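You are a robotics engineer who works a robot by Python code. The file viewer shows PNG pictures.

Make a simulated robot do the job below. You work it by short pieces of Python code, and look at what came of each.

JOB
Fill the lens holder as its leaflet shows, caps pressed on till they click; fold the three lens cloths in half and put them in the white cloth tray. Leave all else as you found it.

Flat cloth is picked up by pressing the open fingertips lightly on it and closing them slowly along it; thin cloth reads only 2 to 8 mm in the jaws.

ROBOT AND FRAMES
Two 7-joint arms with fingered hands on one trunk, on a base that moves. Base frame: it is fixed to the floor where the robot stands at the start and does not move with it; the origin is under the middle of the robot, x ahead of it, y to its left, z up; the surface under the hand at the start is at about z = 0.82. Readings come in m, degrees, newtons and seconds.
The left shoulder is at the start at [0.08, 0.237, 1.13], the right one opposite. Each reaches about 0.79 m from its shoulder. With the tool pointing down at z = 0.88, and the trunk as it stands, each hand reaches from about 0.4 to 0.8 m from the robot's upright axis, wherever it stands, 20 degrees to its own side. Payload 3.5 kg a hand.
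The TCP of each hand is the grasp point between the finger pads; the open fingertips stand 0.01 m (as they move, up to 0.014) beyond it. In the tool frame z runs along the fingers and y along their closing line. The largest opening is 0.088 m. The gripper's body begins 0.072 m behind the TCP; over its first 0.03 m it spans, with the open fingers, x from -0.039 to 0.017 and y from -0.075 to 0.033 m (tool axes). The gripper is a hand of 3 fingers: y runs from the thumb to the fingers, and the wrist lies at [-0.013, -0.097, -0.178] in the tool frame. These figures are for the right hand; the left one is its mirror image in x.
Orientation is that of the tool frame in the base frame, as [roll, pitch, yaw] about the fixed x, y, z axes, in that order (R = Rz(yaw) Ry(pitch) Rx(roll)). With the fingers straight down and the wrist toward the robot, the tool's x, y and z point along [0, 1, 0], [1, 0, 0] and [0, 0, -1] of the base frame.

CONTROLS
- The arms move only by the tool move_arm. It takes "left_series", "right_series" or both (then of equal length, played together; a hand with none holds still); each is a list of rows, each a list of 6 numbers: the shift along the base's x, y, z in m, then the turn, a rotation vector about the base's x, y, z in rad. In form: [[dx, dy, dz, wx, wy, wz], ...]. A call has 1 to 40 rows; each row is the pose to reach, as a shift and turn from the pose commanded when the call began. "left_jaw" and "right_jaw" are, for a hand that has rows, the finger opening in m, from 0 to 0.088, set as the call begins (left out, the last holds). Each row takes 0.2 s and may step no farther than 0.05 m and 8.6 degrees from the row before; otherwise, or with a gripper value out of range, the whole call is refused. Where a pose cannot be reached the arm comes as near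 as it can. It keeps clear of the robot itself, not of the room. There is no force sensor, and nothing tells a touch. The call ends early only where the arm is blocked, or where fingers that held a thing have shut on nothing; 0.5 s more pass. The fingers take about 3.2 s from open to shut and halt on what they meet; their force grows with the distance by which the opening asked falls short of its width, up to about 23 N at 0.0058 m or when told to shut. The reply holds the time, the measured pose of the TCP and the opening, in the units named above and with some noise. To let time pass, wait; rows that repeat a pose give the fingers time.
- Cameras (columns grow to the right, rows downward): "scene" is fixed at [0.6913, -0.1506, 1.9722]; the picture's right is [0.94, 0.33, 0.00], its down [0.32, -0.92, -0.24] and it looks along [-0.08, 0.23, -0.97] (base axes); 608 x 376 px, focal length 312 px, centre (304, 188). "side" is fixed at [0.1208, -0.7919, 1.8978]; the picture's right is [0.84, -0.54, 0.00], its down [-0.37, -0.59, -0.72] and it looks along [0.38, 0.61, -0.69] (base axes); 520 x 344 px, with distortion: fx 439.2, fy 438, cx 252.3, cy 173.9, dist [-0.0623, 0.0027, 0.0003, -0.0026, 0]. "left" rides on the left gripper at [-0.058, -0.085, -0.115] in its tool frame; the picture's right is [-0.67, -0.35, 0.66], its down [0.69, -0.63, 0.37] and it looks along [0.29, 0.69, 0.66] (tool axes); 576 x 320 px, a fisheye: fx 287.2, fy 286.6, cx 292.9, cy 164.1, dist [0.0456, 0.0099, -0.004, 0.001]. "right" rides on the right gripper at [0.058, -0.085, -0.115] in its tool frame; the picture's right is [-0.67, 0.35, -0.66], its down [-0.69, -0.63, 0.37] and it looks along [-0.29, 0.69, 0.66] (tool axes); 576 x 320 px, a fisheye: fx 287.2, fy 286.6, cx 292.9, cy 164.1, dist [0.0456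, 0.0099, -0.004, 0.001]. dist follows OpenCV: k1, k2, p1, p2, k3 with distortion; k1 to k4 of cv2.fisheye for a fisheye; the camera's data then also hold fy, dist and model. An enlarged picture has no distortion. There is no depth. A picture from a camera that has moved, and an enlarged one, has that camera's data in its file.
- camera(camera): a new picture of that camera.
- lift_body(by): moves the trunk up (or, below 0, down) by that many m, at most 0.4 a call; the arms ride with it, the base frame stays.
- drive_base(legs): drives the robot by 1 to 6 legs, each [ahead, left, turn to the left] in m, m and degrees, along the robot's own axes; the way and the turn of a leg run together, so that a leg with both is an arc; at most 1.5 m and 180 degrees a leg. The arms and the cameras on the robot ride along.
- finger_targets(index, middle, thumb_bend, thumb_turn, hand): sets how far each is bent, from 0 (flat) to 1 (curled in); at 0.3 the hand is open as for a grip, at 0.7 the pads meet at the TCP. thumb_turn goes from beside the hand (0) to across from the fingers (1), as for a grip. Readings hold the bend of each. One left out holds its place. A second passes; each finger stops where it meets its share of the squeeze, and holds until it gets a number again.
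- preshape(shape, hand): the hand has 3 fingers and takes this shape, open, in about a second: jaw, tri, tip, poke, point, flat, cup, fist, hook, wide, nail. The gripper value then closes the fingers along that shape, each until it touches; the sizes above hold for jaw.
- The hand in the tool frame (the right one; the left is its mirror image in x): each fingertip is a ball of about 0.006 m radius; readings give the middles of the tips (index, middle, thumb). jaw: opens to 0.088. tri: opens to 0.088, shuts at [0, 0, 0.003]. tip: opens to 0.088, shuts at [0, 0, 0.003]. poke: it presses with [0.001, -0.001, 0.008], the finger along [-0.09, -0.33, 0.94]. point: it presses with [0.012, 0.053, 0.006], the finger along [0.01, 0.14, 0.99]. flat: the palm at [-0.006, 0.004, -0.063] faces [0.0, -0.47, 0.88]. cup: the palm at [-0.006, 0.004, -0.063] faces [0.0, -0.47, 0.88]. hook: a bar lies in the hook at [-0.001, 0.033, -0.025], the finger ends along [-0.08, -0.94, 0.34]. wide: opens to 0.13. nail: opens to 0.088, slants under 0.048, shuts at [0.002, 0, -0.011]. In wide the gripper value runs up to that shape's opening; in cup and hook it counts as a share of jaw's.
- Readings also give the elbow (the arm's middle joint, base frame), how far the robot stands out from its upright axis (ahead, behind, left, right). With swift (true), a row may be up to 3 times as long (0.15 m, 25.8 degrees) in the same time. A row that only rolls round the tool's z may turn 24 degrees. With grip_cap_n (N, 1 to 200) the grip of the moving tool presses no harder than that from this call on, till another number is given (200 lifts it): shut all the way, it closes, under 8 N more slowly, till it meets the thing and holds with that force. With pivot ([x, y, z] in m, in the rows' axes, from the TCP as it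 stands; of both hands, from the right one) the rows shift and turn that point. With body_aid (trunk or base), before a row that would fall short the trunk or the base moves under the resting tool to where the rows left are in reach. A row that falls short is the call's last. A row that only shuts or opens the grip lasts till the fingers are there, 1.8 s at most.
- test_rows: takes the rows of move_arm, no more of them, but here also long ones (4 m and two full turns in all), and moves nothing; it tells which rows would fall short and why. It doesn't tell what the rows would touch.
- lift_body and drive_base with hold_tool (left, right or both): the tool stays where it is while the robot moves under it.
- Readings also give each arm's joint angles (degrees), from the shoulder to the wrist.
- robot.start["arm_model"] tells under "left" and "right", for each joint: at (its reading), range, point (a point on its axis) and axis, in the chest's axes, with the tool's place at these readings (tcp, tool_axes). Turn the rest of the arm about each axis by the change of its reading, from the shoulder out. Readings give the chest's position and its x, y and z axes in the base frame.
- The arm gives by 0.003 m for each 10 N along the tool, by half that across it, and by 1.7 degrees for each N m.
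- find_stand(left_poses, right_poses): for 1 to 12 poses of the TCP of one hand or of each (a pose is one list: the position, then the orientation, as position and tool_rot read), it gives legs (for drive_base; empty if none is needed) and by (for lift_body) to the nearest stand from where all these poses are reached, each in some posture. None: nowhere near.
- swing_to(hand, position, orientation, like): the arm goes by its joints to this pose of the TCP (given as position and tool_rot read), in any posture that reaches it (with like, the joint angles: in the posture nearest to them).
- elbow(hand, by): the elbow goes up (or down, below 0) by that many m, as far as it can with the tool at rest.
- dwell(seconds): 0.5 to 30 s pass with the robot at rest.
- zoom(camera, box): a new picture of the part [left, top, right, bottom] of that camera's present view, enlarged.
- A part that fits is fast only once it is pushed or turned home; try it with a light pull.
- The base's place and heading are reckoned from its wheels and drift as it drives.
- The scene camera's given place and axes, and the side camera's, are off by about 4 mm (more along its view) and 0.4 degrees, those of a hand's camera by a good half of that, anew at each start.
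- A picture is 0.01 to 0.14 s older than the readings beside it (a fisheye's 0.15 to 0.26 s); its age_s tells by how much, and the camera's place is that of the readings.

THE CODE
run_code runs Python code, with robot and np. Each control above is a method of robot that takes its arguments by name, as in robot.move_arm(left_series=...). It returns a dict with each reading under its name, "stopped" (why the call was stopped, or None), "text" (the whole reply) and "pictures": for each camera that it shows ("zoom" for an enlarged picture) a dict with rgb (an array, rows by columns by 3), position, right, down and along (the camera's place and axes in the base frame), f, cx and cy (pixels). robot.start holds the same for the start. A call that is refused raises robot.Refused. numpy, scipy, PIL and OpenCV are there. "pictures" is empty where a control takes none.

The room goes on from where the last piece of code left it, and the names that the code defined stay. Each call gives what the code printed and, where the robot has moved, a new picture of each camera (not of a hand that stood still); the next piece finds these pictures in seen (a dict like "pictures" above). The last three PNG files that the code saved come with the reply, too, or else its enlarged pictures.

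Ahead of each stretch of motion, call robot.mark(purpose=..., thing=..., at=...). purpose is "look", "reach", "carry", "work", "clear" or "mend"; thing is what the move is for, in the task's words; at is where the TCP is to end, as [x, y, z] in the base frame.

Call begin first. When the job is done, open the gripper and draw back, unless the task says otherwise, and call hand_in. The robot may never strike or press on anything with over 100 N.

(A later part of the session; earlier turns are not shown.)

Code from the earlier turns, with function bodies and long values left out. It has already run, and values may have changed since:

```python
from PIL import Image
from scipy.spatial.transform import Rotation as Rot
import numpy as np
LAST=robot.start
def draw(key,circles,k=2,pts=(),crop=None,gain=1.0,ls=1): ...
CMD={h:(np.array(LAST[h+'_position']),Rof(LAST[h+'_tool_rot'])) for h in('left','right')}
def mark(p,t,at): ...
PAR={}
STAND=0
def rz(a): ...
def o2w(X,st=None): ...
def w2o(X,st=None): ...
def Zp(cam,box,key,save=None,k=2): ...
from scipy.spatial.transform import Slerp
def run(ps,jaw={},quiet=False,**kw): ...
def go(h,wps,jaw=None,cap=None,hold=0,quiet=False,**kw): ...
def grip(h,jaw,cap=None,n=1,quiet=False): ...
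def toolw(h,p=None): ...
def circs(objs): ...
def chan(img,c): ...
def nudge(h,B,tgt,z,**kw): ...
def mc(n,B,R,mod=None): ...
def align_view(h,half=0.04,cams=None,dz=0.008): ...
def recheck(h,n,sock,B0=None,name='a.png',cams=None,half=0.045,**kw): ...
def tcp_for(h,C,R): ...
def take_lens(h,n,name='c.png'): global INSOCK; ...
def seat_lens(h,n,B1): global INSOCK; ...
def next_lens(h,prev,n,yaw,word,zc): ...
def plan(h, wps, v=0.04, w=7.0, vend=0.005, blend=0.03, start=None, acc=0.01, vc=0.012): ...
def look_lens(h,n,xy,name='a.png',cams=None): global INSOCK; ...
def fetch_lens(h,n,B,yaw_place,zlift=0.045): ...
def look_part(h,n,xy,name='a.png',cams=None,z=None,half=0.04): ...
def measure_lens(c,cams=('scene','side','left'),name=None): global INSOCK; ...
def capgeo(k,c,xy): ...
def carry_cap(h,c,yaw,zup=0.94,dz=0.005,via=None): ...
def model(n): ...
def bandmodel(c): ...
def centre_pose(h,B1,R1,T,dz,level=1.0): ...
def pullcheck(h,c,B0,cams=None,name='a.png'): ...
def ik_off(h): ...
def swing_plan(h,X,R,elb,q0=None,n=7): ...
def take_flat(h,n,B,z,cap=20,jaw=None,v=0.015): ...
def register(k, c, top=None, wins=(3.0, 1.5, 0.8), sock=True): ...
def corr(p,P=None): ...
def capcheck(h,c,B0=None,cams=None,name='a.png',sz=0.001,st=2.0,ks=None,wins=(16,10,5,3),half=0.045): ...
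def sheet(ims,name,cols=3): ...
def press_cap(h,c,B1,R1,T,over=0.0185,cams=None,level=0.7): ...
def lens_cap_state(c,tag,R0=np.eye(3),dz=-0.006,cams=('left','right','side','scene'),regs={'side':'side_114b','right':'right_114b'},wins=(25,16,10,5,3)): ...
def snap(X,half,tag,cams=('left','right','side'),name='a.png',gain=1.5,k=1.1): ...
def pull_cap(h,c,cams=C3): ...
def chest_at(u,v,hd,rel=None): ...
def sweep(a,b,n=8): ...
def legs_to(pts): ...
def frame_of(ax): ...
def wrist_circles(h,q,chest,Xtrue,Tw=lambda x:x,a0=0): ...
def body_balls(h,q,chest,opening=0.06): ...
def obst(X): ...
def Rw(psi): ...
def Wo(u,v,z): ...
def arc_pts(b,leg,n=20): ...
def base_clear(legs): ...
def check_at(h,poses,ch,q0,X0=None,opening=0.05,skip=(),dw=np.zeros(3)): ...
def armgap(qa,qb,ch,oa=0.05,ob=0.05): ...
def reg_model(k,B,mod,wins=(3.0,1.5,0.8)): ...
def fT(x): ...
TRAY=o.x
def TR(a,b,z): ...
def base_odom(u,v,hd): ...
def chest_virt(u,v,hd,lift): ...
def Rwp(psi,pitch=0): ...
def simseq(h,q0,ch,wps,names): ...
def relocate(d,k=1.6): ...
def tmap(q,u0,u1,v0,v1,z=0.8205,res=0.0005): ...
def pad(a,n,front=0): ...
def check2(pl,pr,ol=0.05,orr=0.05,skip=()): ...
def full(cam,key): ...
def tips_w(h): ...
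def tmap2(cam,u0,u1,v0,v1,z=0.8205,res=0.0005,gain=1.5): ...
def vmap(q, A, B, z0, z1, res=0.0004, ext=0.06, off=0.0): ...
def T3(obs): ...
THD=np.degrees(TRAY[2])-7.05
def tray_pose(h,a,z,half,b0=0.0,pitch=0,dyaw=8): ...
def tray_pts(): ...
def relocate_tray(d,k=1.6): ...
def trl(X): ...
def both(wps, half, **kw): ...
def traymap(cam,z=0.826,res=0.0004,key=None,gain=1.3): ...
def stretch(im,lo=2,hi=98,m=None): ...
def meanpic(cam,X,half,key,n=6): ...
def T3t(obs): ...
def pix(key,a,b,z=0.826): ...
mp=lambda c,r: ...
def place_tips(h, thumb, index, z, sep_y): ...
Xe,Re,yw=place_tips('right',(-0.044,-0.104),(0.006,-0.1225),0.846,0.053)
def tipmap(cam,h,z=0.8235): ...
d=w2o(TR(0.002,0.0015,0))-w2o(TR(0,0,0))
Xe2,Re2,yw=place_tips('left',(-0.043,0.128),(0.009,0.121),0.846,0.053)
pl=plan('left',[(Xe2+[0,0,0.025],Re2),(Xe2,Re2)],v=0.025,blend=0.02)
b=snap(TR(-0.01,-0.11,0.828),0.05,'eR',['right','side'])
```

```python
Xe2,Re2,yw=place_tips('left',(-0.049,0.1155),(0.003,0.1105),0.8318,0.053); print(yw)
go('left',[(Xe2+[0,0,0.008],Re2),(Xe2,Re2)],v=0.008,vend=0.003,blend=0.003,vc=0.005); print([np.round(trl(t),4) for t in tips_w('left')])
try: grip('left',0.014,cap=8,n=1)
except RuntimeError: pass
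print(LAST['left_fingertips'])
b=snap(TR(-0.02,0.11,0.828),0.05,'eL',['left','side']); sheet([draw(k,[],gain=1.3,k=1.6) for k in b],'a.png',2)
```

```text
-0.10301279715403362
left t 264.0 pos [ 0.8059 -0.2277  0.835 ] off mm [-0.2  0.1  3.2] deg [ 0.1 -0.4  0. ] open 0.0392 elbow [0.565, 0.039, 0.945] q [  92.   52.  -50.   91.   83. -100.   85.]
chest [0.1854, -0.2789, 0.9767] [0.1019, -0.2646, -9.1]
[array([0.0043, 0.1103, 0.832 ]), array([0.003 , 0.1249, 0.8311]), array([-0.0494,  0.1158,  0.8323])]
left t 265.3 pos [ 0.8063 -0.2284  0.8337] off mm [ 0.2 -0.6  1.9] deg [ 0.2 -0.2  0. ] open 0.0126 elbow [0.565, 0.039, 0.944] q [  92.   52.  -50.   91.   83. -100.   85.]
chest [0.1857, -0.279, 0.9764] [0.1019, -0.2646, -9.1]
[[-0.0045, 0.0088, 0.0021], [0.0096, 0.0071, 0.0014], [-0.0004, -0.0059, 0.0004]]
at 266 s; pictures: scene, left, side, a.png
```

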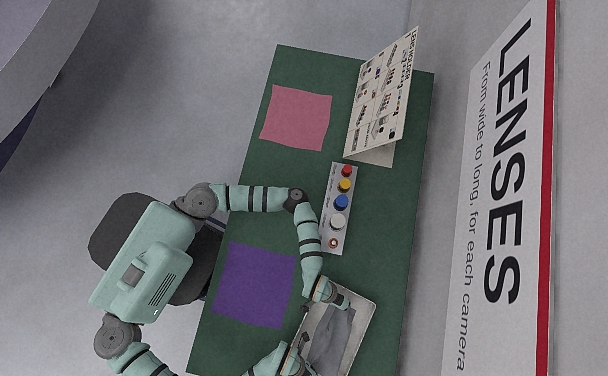

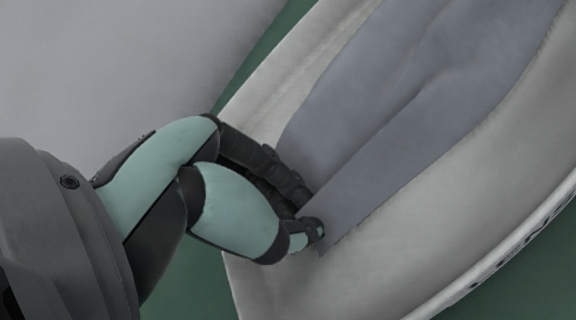

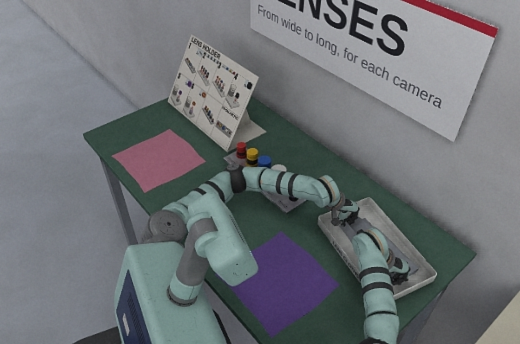

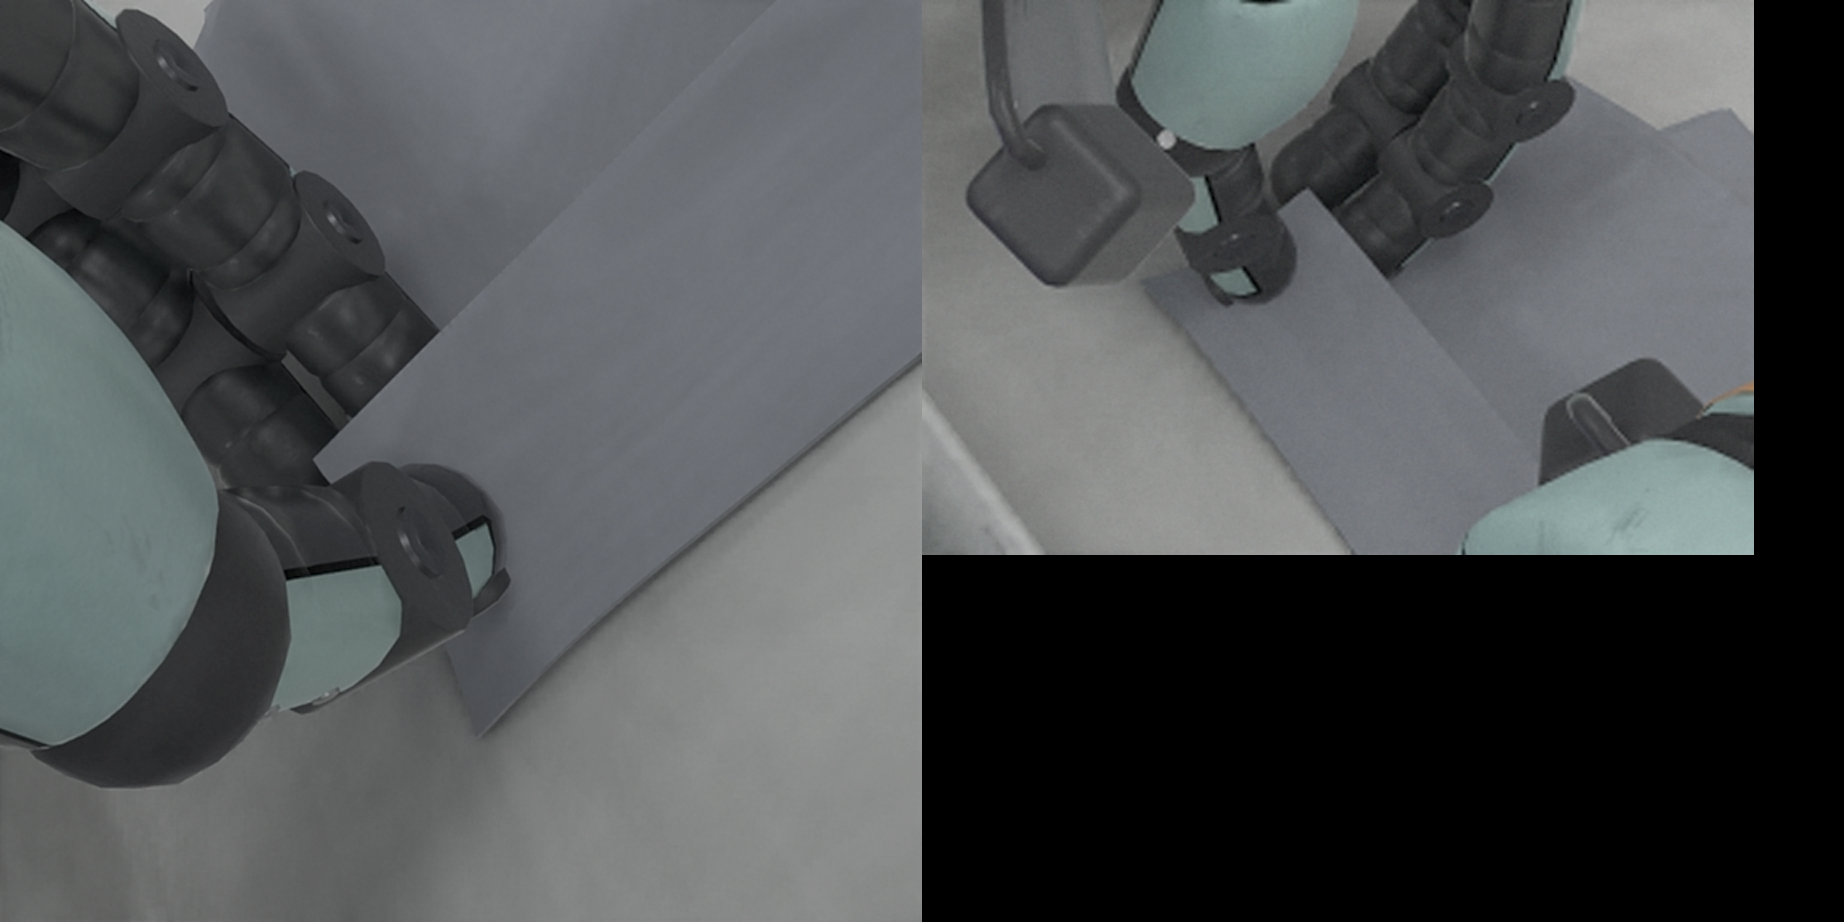

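```python
try: grip('left',0.0,cap=10,n=1)
except RuntimeError: pass
print(LAST['left_fingertips'])
def both_rel(offs,**kw):
    # offs: (da,db,z) from the present commanded places, along the tray's axes
    F=rz(TRAY[2]-PAR['stand_%d'%STAND][2]); out={}
    for h in('left','right'):
        X=CMD[h][0]; out[h]=plan(h,[(np.array([*(X+F@[o[0],o[1],0])[:2],o[2]]),None) for o in offs],**kw)
    return out
PP=both_rel([(0.005,0,0.85),(0.025,0,0.895)],v=0.008,vend=0.006,blend=0.01)
try: run({h:PP[h]+[PP[h][-1]] for h in PP})
except RuntimeError: pass
print(LAST['left_fingertips'],LAST['right_fingertips'],[np.round(trl(toolw(h)[0]),4) for h in('left','right')])
Image.fromarray(np.vstack([np.hstack([traymap(c,z=0.8235) for c in cc]) for cc in(('scene','side'),('left','right'))])).save('c.png')
```

```text
left t 266.7 pos [ 0.8061 -0.2283  0.8343] off mm [-0.  -0.5  2.5] deg [ 0.2 -0.2  0. ] open 0.0059 elbow [0.565, 0.039, 0.945] q [  92.   52.  -50.   91.   83. -100.   85.]
chest [0.1857, -0.2789, 0.9765] [0.1019, -0.2646, -9.1]
[[-0.0052, 0.0068, 0.0021], [0.0091, 0.0045, 0.0009], [-0.0008, -0.0046, 0.001]]
left t 269.2 pos [ 0.8312 -0.2321  0.8946] off mm [ 0.4 -0.5 -0.4] deg [ 0.3  0.1 -0.1] open 0.0021 elbow [0.574, 0.014, 0.978] q [ 100.   50.  -48.   81.   89. -104.   80.]
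right t 269.2 pos [ 0.8009 -0.4594  0.8956] off mm [ 0.4 -0.4  0.6] deg [ 0.  -0.1 -0. ] open 0.0046 elbow [0.495, -0.602, 1.029] q [ 116.   38.  -69.   68.   95. -113.  115.]
chest [0.1869, -0.2791, 0.9763] [0.1019, -0.2646, -9.1]
[[-0.0043, 0.0075, 0.0035], [0.0095, 0.0015, 0.0012], [-0.0003, -0.003, 0.0017]] [[0.0059, 0.0047, 0.0014], [-0.0097, 0.0044, 0.0021], [-0.0004, -0.0021, 0.0003]] [array([0.0029, 0.115 , 0.8946]), array([ 0.0074, -0.1143,  0.8956])]
at 271 s; pictures: scene, right, left, side, c.png
```

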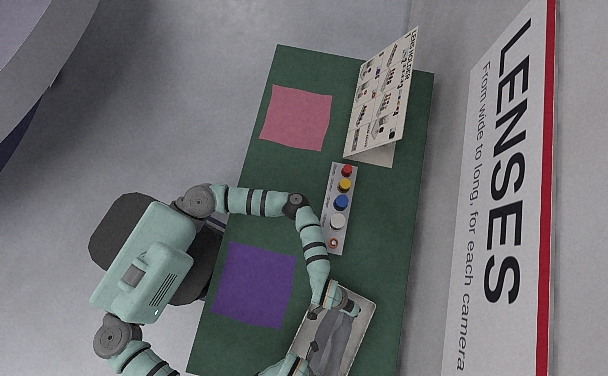

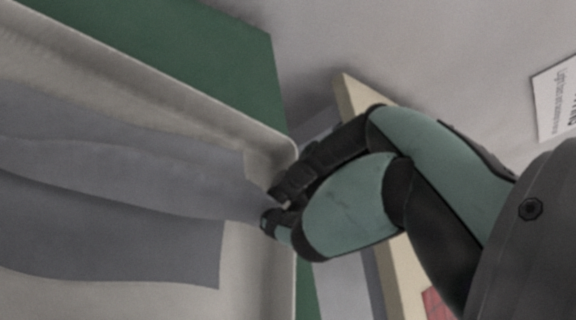

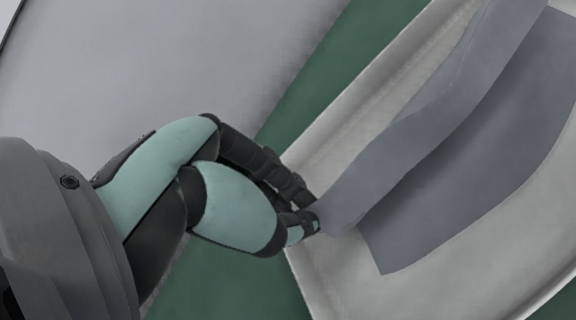

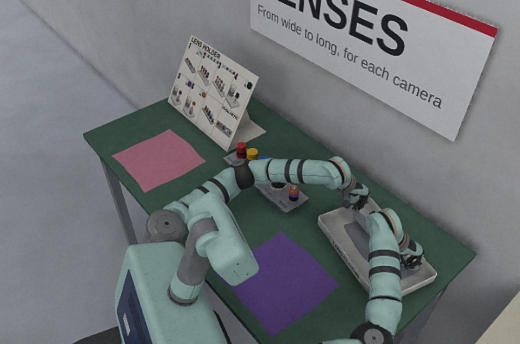

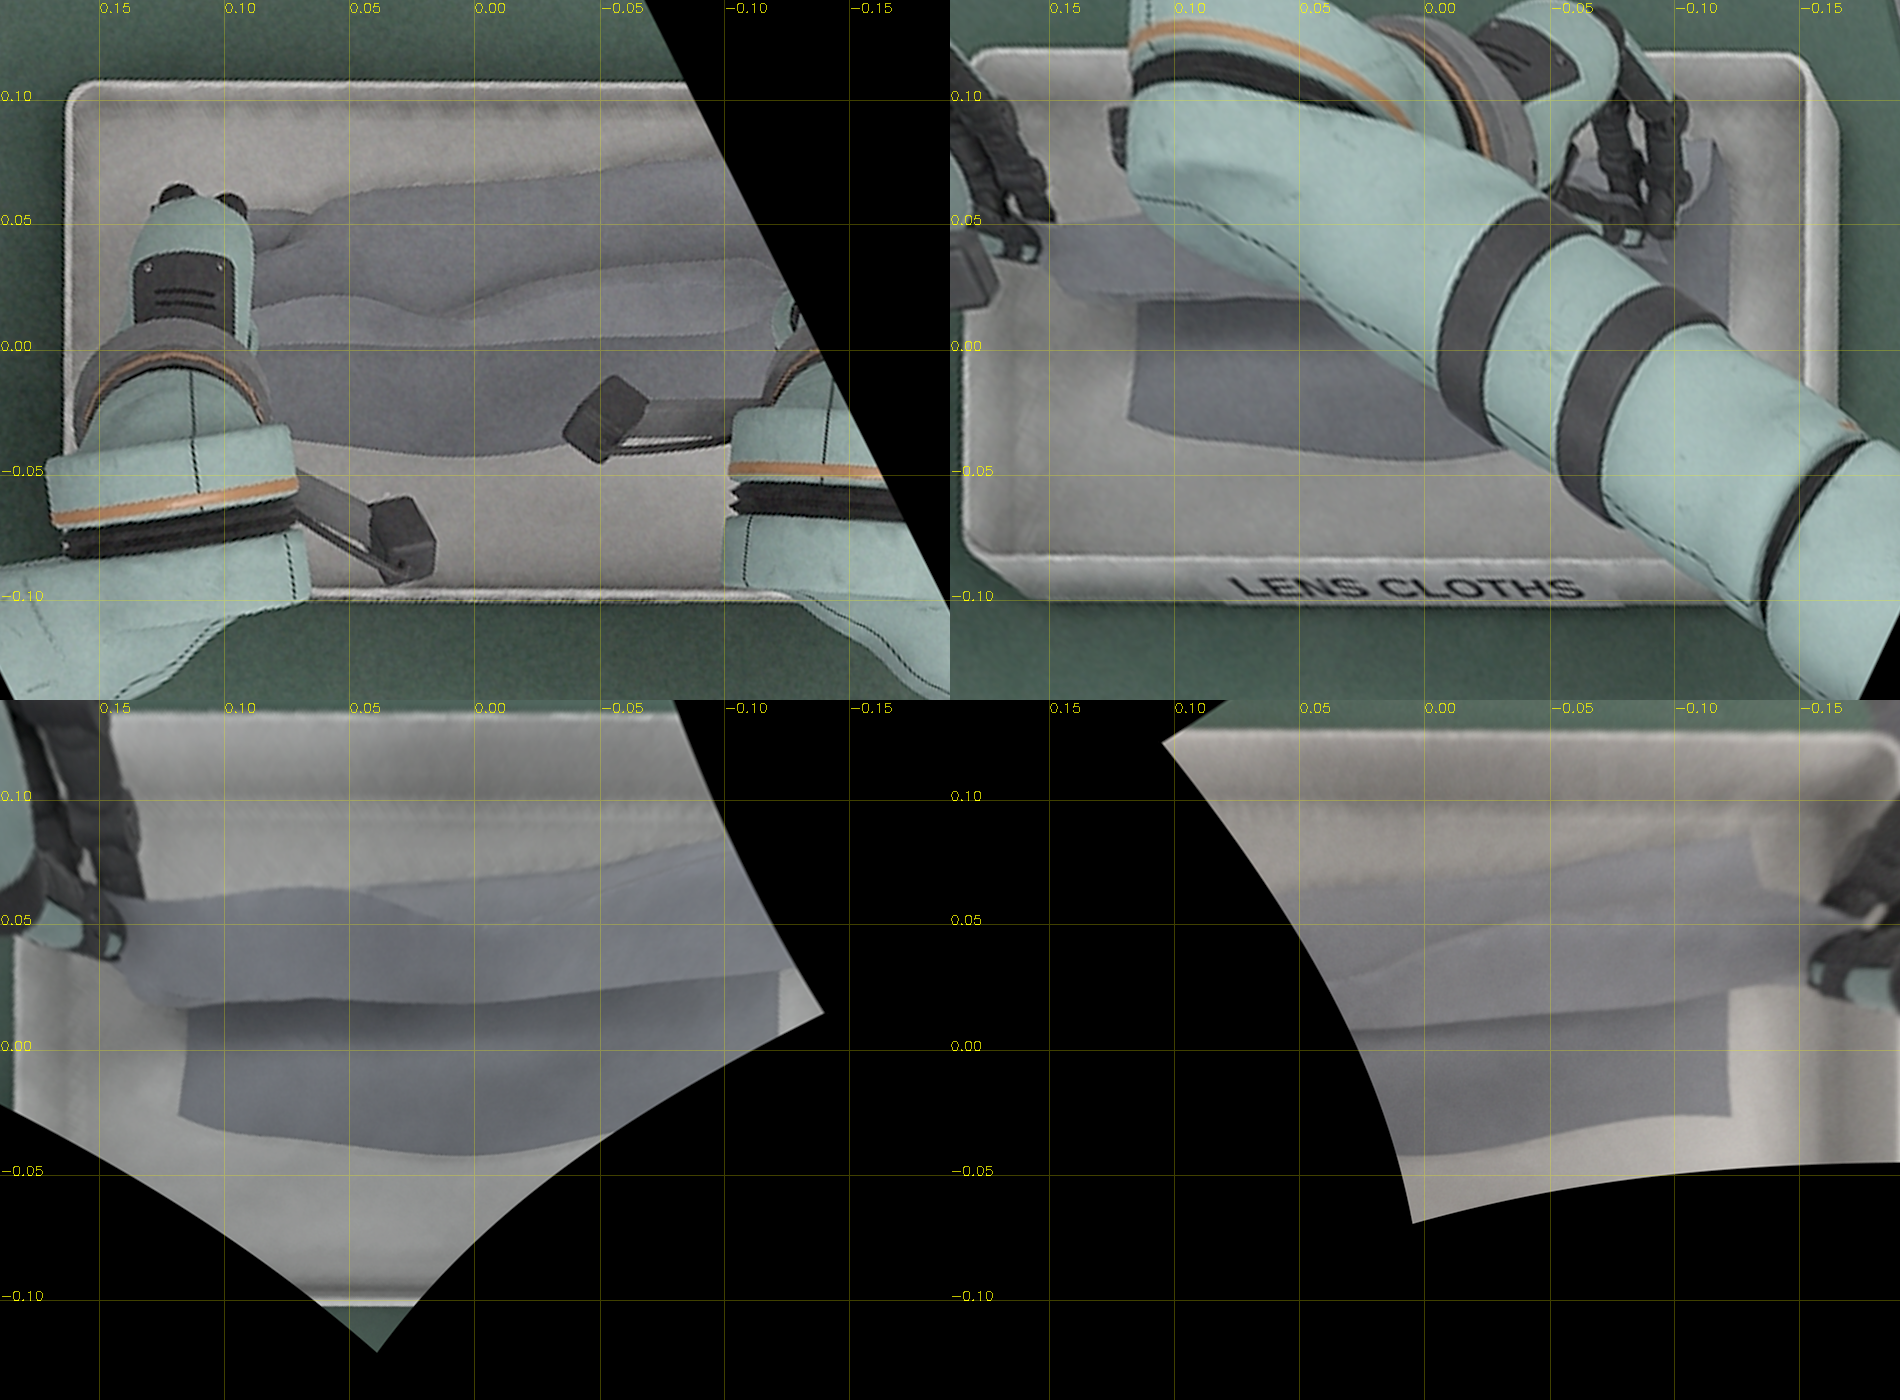

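```python
def both_abs(wps,bl,br,yaws=None,**kw):
    # wps: (a,z) for both hands; bl, br: their places along the tray
    out={}
    for h,b in(('left',bl),('right',br)):
        R=CMD[h][1] if yaws is None else Rwp(THD+yaws[h])
        out[h]=[(w2o(TR(w[0],b,w[1])),R) for w in wps]
    Xm=(CMD['left'][0]+CMD['right'][0])/2
    pm=plan('left',[((l[0]+r[0])/2,None) for l,r in zip(out['left'],out['right'])],start=(Xm,np.eye(3)),**kw)
    S=np.cumsum([np.linalg.norm(a[0]-b) for a,b in zip(pm,[Xm]+[p[0] for p in pm[:-1]])]); L1=np.linalg.norm((out['left'][0][0]+out['right'][0][0])/2-Xm)
    f=np.clip(S/max(L1,1e-6),0,1); f=f*f*(3-2*f); res={}
    for h in out:
        d0=CMD[h][0]-Xm; d1=out[h][0][0]-(out['left'][0][0]+out['right'][0][0])/2; sl=Slerp([0,1],Rot.from_matrix([CMD[h][1],out[h][0][1]]))
        res[h]=[(p[0]+d0+(d1-d0)*t,sl(t).as_matrix()) for p,t in zip(pm,f)]
    return res
PP=both_abs([(-0.01,0.97),(-0.058,1.058)],0.116,-0.115,yaws={'left':0,'right':-12},v=0.016,vend=0.005,blend=0.03,vc=0.02)
check2(PP['left'],PP['right'],0.01,0.01)
try: run({h:PP[h]+[PP[h][-1]]*2 for h in PP})
except RuntimeError: pass
print(LAST['left_fingertips'],LAST['right_fingertips'],[np.round(trl(toolw(h)[0]),4) for h in('left','right')])
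Zp('side',[290,130,450,310],'cd'); Zp('left',[300,80,576,320],'hl'); Zp('right',[0,80,276,320],'hr')
sheet([draw(k,[],gain=1.4,k=1.1) for k in ['hl','hr','cd']],'a.png',3)
```

```text
left end [ 120.   55.  -49.   80.  114. -126.   91.] {}
right end [ 131.   46.  -64.   73.  116. -126.  107.] {}
max j4 81.0 74.0 max j7 91.0 114.0 gap (0.039, 'cam', 'cam', 0)
every row is in reach
left t 276.9 pos [ 0.7721 -0.2225  1.0576] off mm [ 1.  -0.6 -0.4] deg [ 0.3  0.1 -0.1] open 0.0021 elbow [0.558, 0.013, 1.078] q [ 120.   54.  -49.   80.  114. -125.   91.]
right t 276.9 pos [ 0.7362 -0.4503  1.0578] off mm [ 0.  -0.1 -0.2] deg [ 0.4  0.1 -0.1] open 0.0046 elbow [0.4611, -0.619, 1.114] q [ 131.   46.  -64.   74.  116. -125.  108.]
chest [0.1868, -0.2791, 0.9763] [0.1019, -0.2646, -9.1]
[[-0.0043, 0.0075, 0.0035], [0.0095, 0.0015, 0.0012], [-0.0003, -0.003, 0.0017]] [[0.0059, 0.0047, 0.0014], [-0.0097, 0.0044, 0.0021], [-0.0004, -0.0021, 0.0003]] [array([-0.0569,  0.1155,  1.0576]), array([-0.058 , -0.1151,  1.0578])]
at 278 s; pictures: scene, right, left, side, a.png
```

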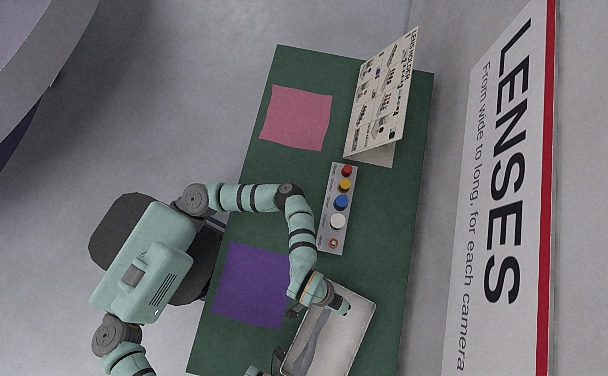

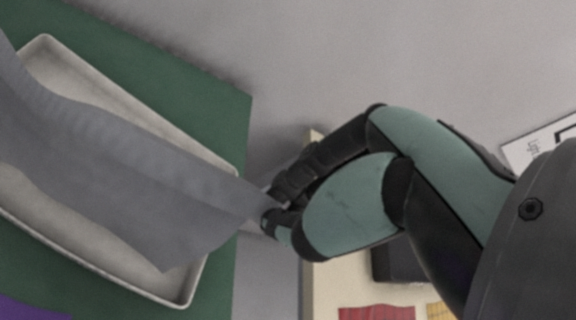

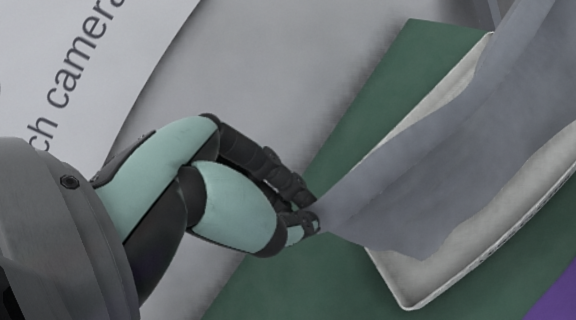

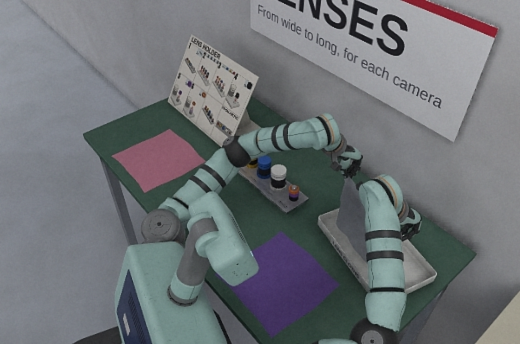

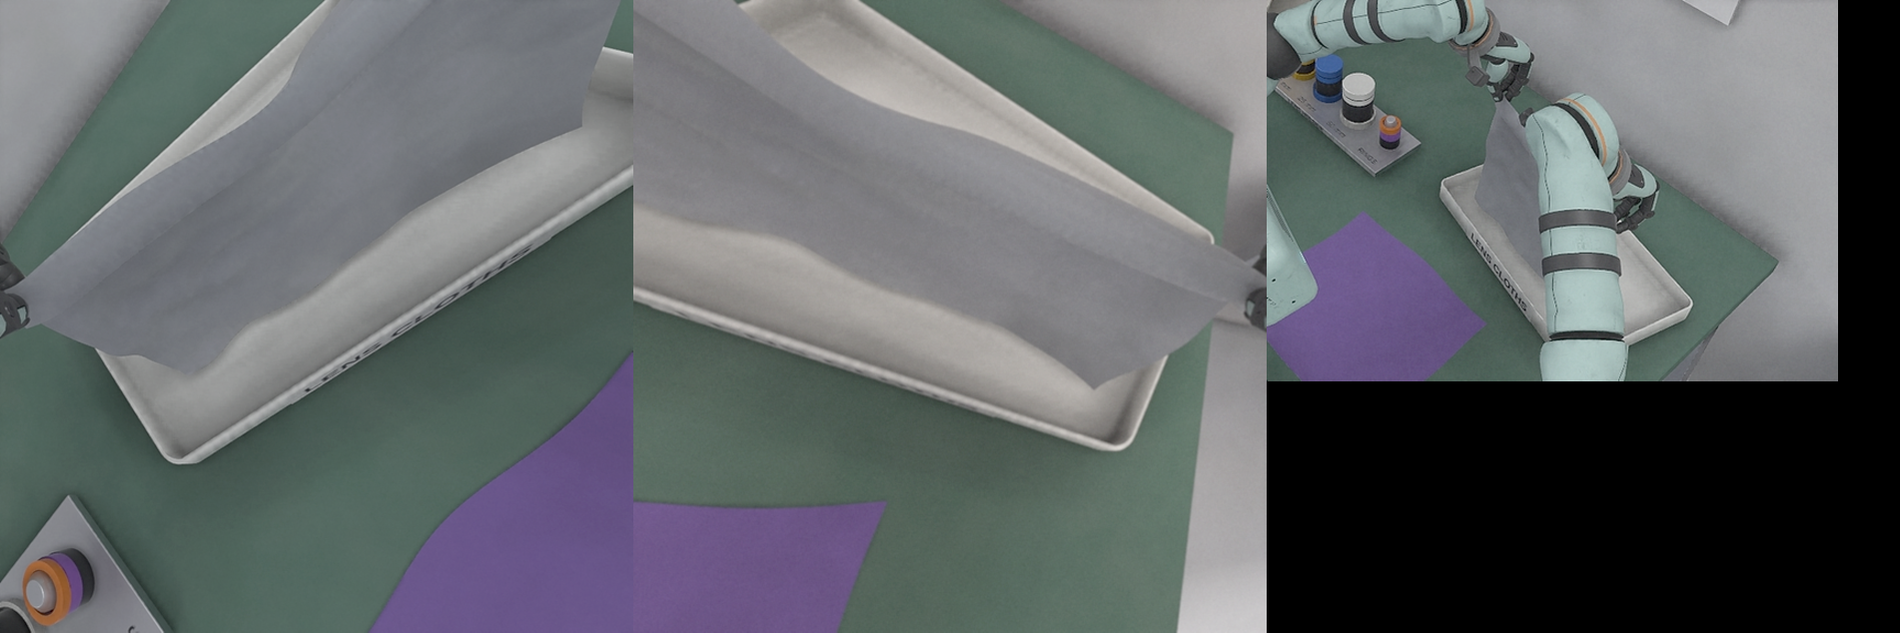

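```python
print('right corner',T3t([('hl',np.array((582,127))/1.1),('hr',np.array((1094-633,390))/1.1)]))
print('left corner',T3t([('hl',np.array((188,375))/1.1),('cd',np.array((1477-1267,206))/1.1)]))
print('mid',T3t([('hl',np.array((410,215))/1.1),('hr',np.array((1000-633,327))/1.1)]), T3t([('hl',np.array((250,326))/1.1),('hr',np.array((790-633,240))/1.1)]))
Image.fromarray(np.vstack([np.hstack([traymap(c,z=0.8235) for c in cc]) for cc in(('scene','side'),('left','right'))])).save('c.png')
```

```text
right corner (array([-0.0712, -0.1233,  0.8545]), [0.0007, 0.0007])
left corner (array([-0.049 ,  0.1253,  0.8112]), [0.0028, 0.0028])
mid (array([-0.0538, -0.0507,  0.8405]), [0.0009, 0.0009]) (array([-0.0517,  0.0629,  0.8374]), [0.0002, 0.0002])
at 278 s; pictures: c.png
```

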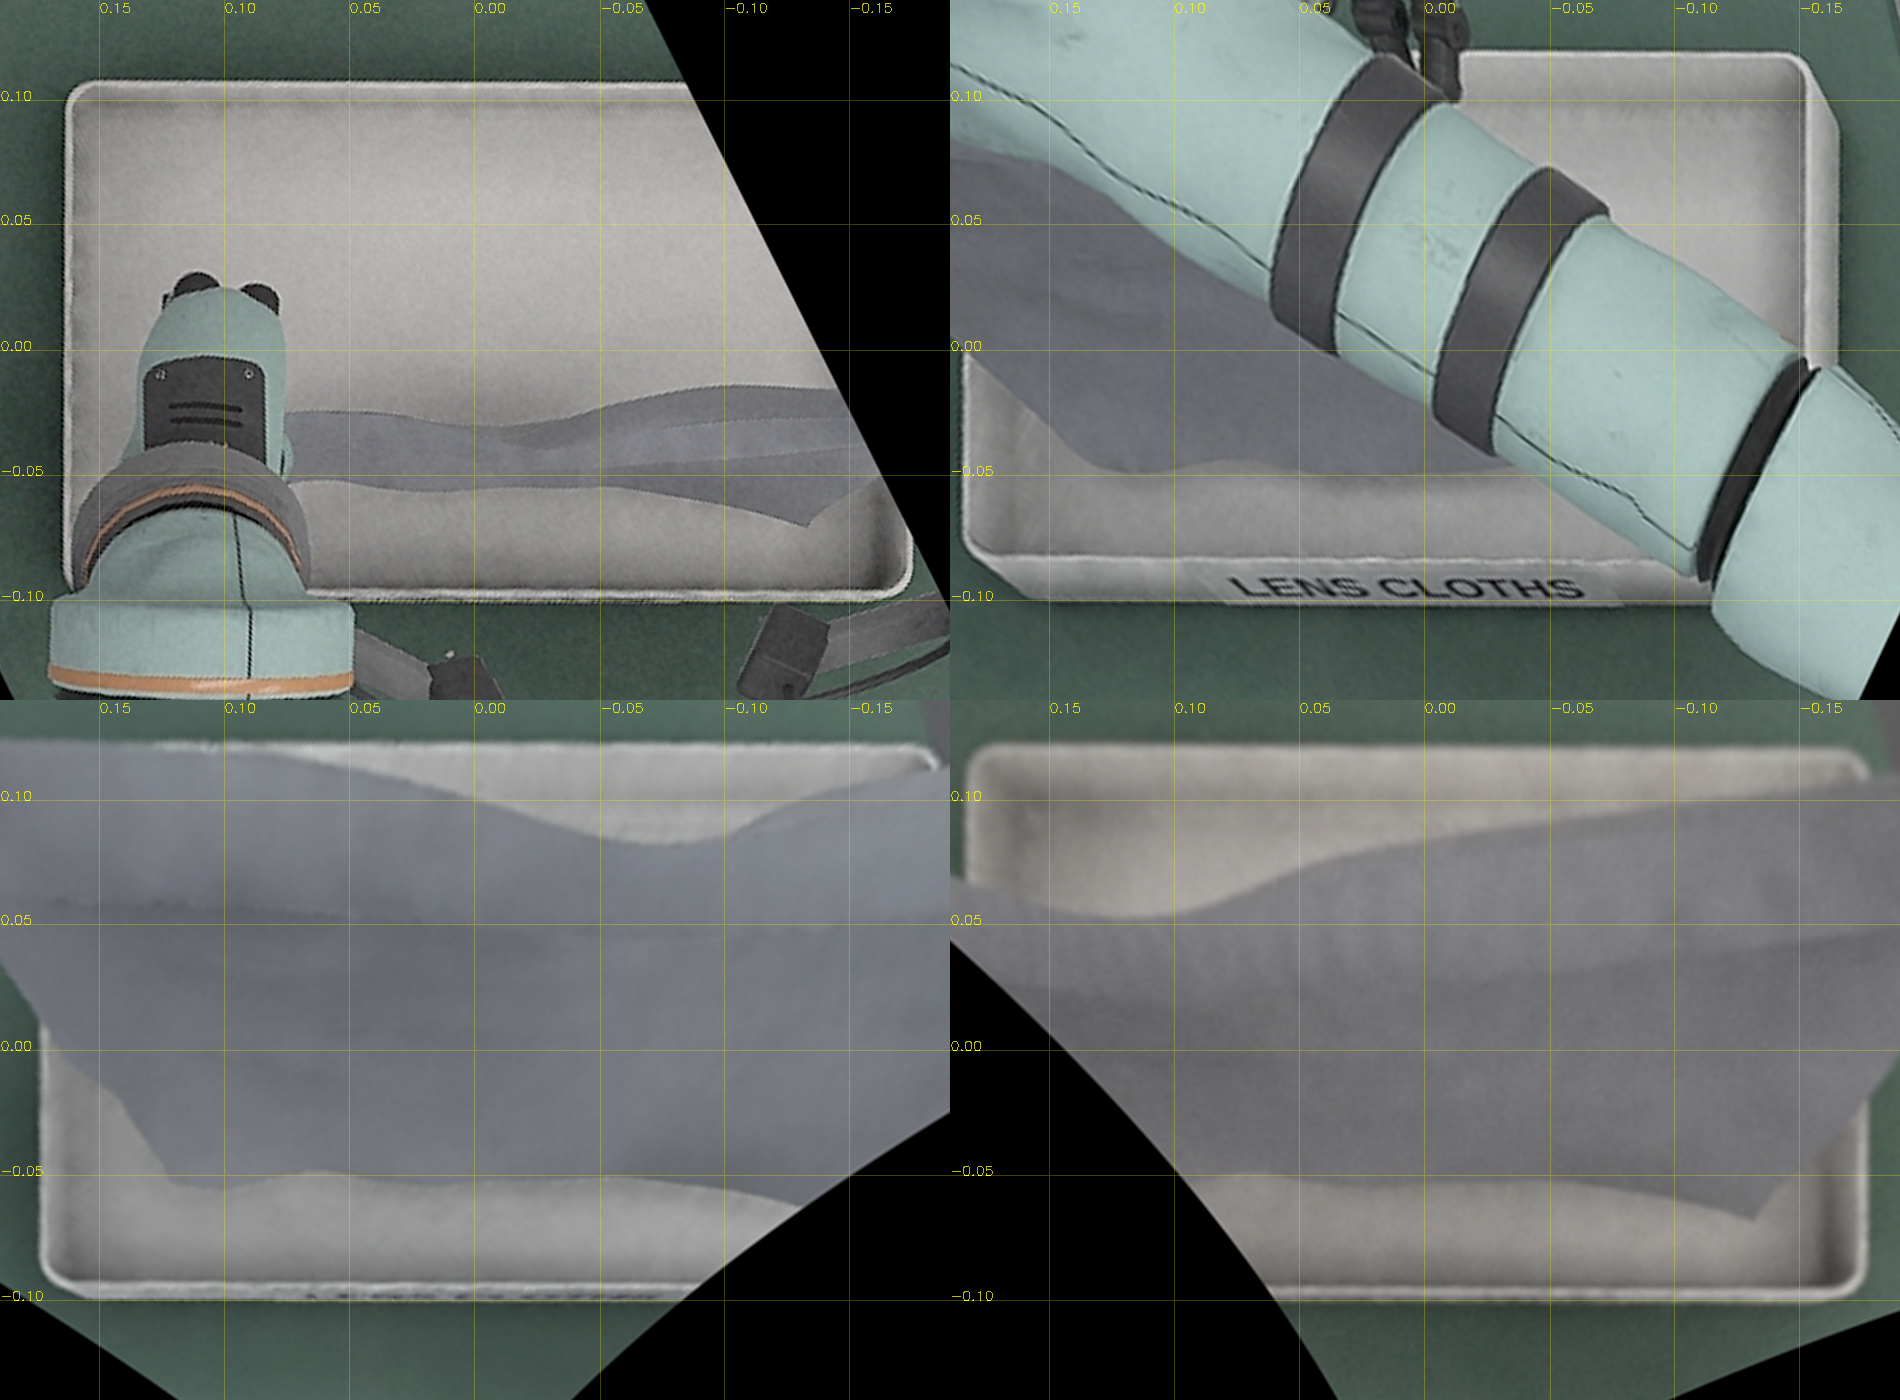

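```python
mark('work','grey lens cloth',w2o(TR(-0.02,0.116,0.845)))
PP=both_abs([(-0.056,1.043),(0.072,0.919)],0.117,-0.116,v=0.014,vend=0.005,blend=0.01,vc=0.012)
check2(PP['left'],PP['right'],0.01,0.01)
try: run({h:PP[h]+[PP[h][-1]] for h in PP})
except RuntimeError: pass
print(LAST['left_fingertips'],LAST['right_fingertips'],[np.round(trl(toolw(h)[0]),4) for h in('left','right')])
Image.fromarray(np.vstack([np.hstack([traymap(c,z=0.8235) for c in cc]) for cc in(('scene','side'),('left','right'))])).save('c.png')
```

```text
left end [109.  39. -48.  51.  84. -96.  61.] {}
right end [118.  29. -63.  39.  87. -94.  76.] {}
max j4 82.0 75.0 max j7 91.0 108.0 gap (0.05, 'cam', 'cam', 0)
every row is in reach
left t 282.2 pos [ 0.9004 -0.2408  0.9186] off mm [ 0.6 -0.2 -0.4] deg [ 0.3  0.1 -0.1] open 0.0021 elbow [0.582, -0.053, 1.005] q [109.  39. -48.  51.  84. -95.  60.]
right t 282.2 pos [ 0.8647 -0.4707  0.9187] off mm [ 0.2  0.2 -0.3] deg [-0.  -0.3  0. ] open 0.0046 elbow [0.504, -0.554, 1.032] q [118.  29. -63.  41.  86. -94.  77.]
chest [0.1873, -0.2792, 0.9763] [0.1019, -0.2646, -9.1]
[[-0.0043, 0.0075, 0.0035], [0.0095, 0.0015, 0.0012], [-0.0003, -0.003, 0.0017]] [[0.0059, 0.0047, 0.0014], [-0.0097, 0.0044, 0.0021], [-0.0004, -0.0021, 0.0003]] [array([0.0726, 0.1169, 0.9186]), array([ 0.0721, -0.1158,  0.9187])]
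at 282 s; pictures: scene, right, left, side, c.png
```

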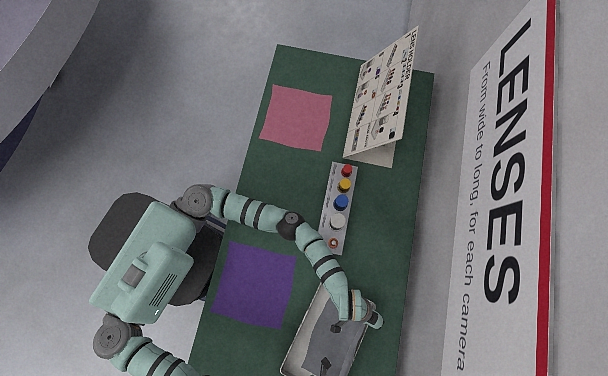

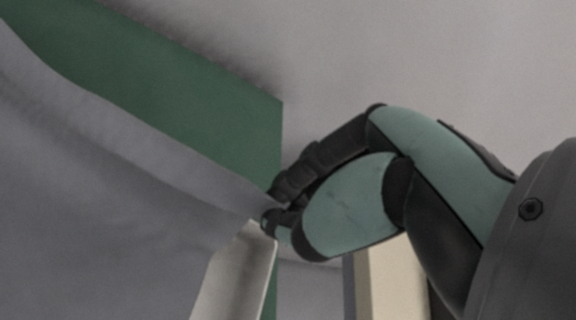

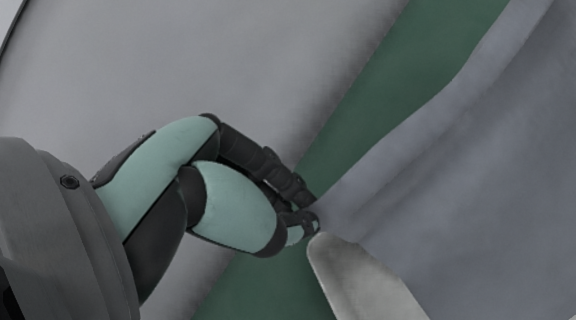

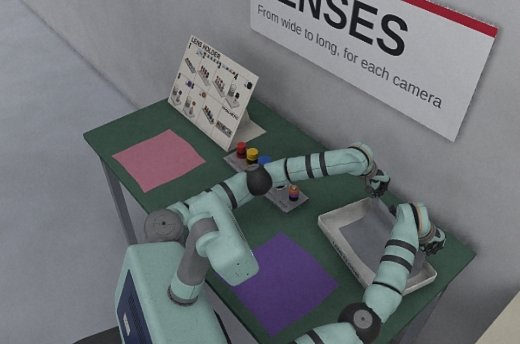

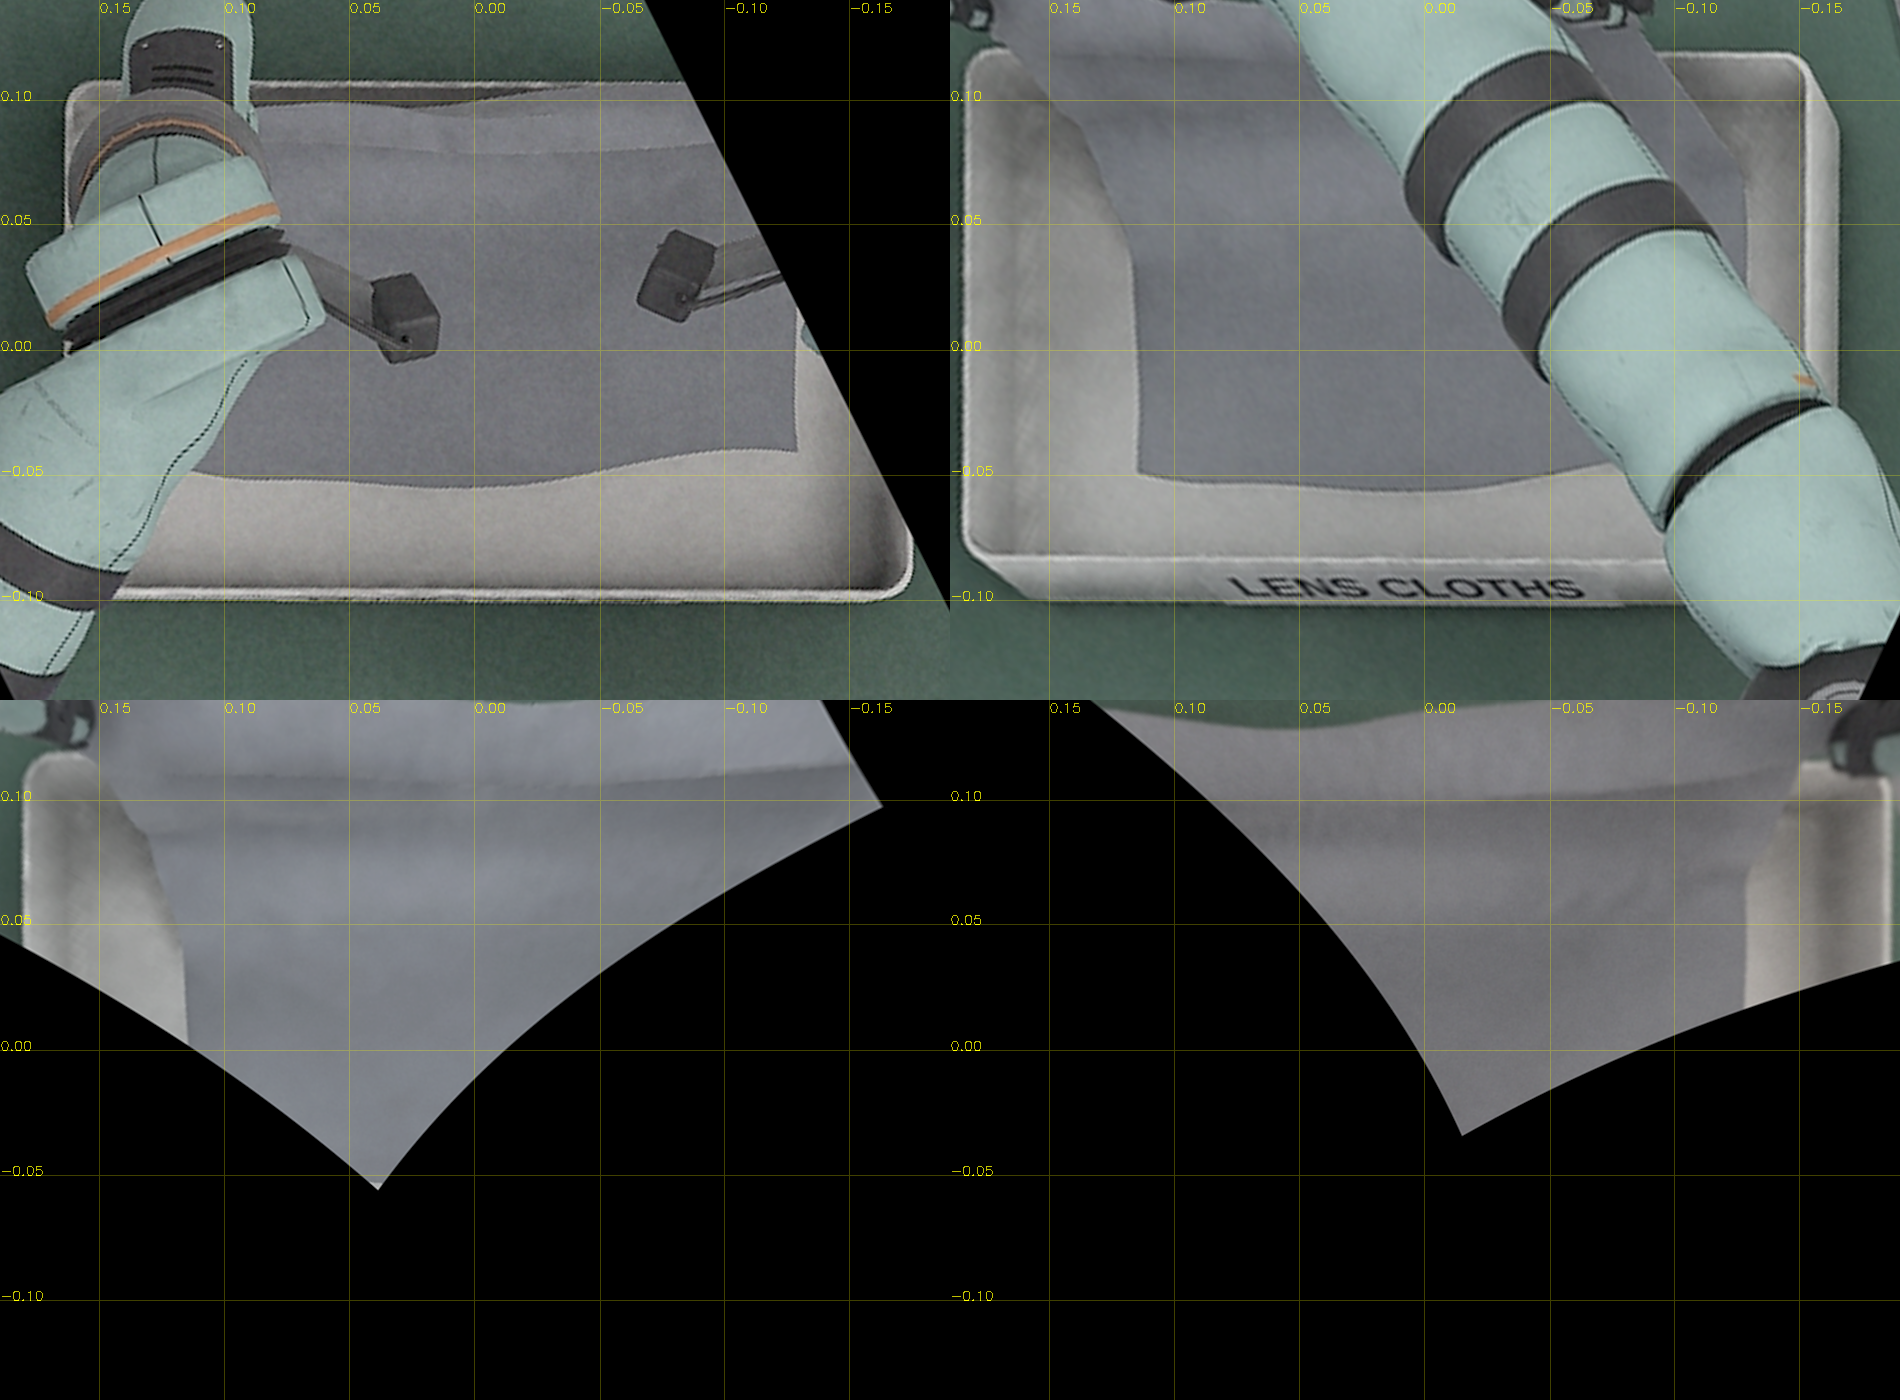

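```python
def fold_back(cl,cr,dl=0.008,dr=0.006,zf=0.823,reach=0.037):
    # cl, cr: lower corners (a,b); brings the held edge over them
    out={}; n=None
    for h,c,d in(('left',cl,-dl),('right',cr,dr)):
        ae=c[0]+reach; p0=trl(o2w(CMD[h][0])); b=c[1]+d
        wps=[(w2o(TR(ae+0.060,(p0[1]+b)/2,zf+0.079)),None),(w2o(TR(ae+0.028,b,zf+0.054)),None),(w2o(TR(ae,b,zf+0.021)),None)]
        out[h]=plan(h,wps,v=0.012,vend=0.005,blend=0.02,vc=0.02)
    return out
PP=fold_back((-0.049,0.115),(-0.041,-0.129))
check2(PP['left'],PP['right'],0.01,0.01)
try: run({h:PP[h]+[PP[h][-1]] for h in PP})
except RuntimeError: pass
print(LAST['left_fingertips'],LAST['right_fingertips'],[np.round(trl(toolw(h)[0]),4) for h in('left','right')])
Image.fromarray(np.vstack([np.hstack([traymap(c,z=0.8245) for c in cc]) for cc in(('scene','side'),('left','right'))])).save('c.png')
```

```text
left end [  95.   50.  -50.   87.   84. -101.   84.] {}
right end [ 107.   44.  -66.   80.   87. -102.  102.] {}
max j4 87.0 80.0 max j7 84.0 102.0 gap (0.049, 'cam', 'cam', 4)
every row is in reach
left t 285.9 pos [ 0.8152 -0.2384  0.8439] off mm [-0.  -0.7 -0.1] deg [ 0.3 -0.  -0.1] open 0.0018 elbow [0.57, 0.025, 0.951] q [  94.   50.  -50.   87.   84. -101.   84.]
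right t 285.9 pos [ 0.7883 -0.4662  0.8441] off mm [-0.   0.1  0.1] deg [-0.  -0.3 -0.1] open 0.0046 elbow [0.483, -0.643, 0.995] q [ 107.   44.  -68.   80.   87. -100.  102.]
chest [0.1867, -0.2791, 0.9765] [0.1019, -0.2646, -9.1]
[[-0.0043, 0.0075, 0.0035], [0.0089, 0.001, 0.0026], [-0.0003, -0.003, 0.0017]] [[0.0059, 0.0047, 0.0014], [-0.0097, 0.0044, 0.0021], [-0.0004, -0.0021, 0.0003]] [array([-0.0119,  0.1063,  0.8439]), array([-0.0041, -0.1229,  0.8441])]
at 286 s; pictures: scene, right, left, side, c.png
```

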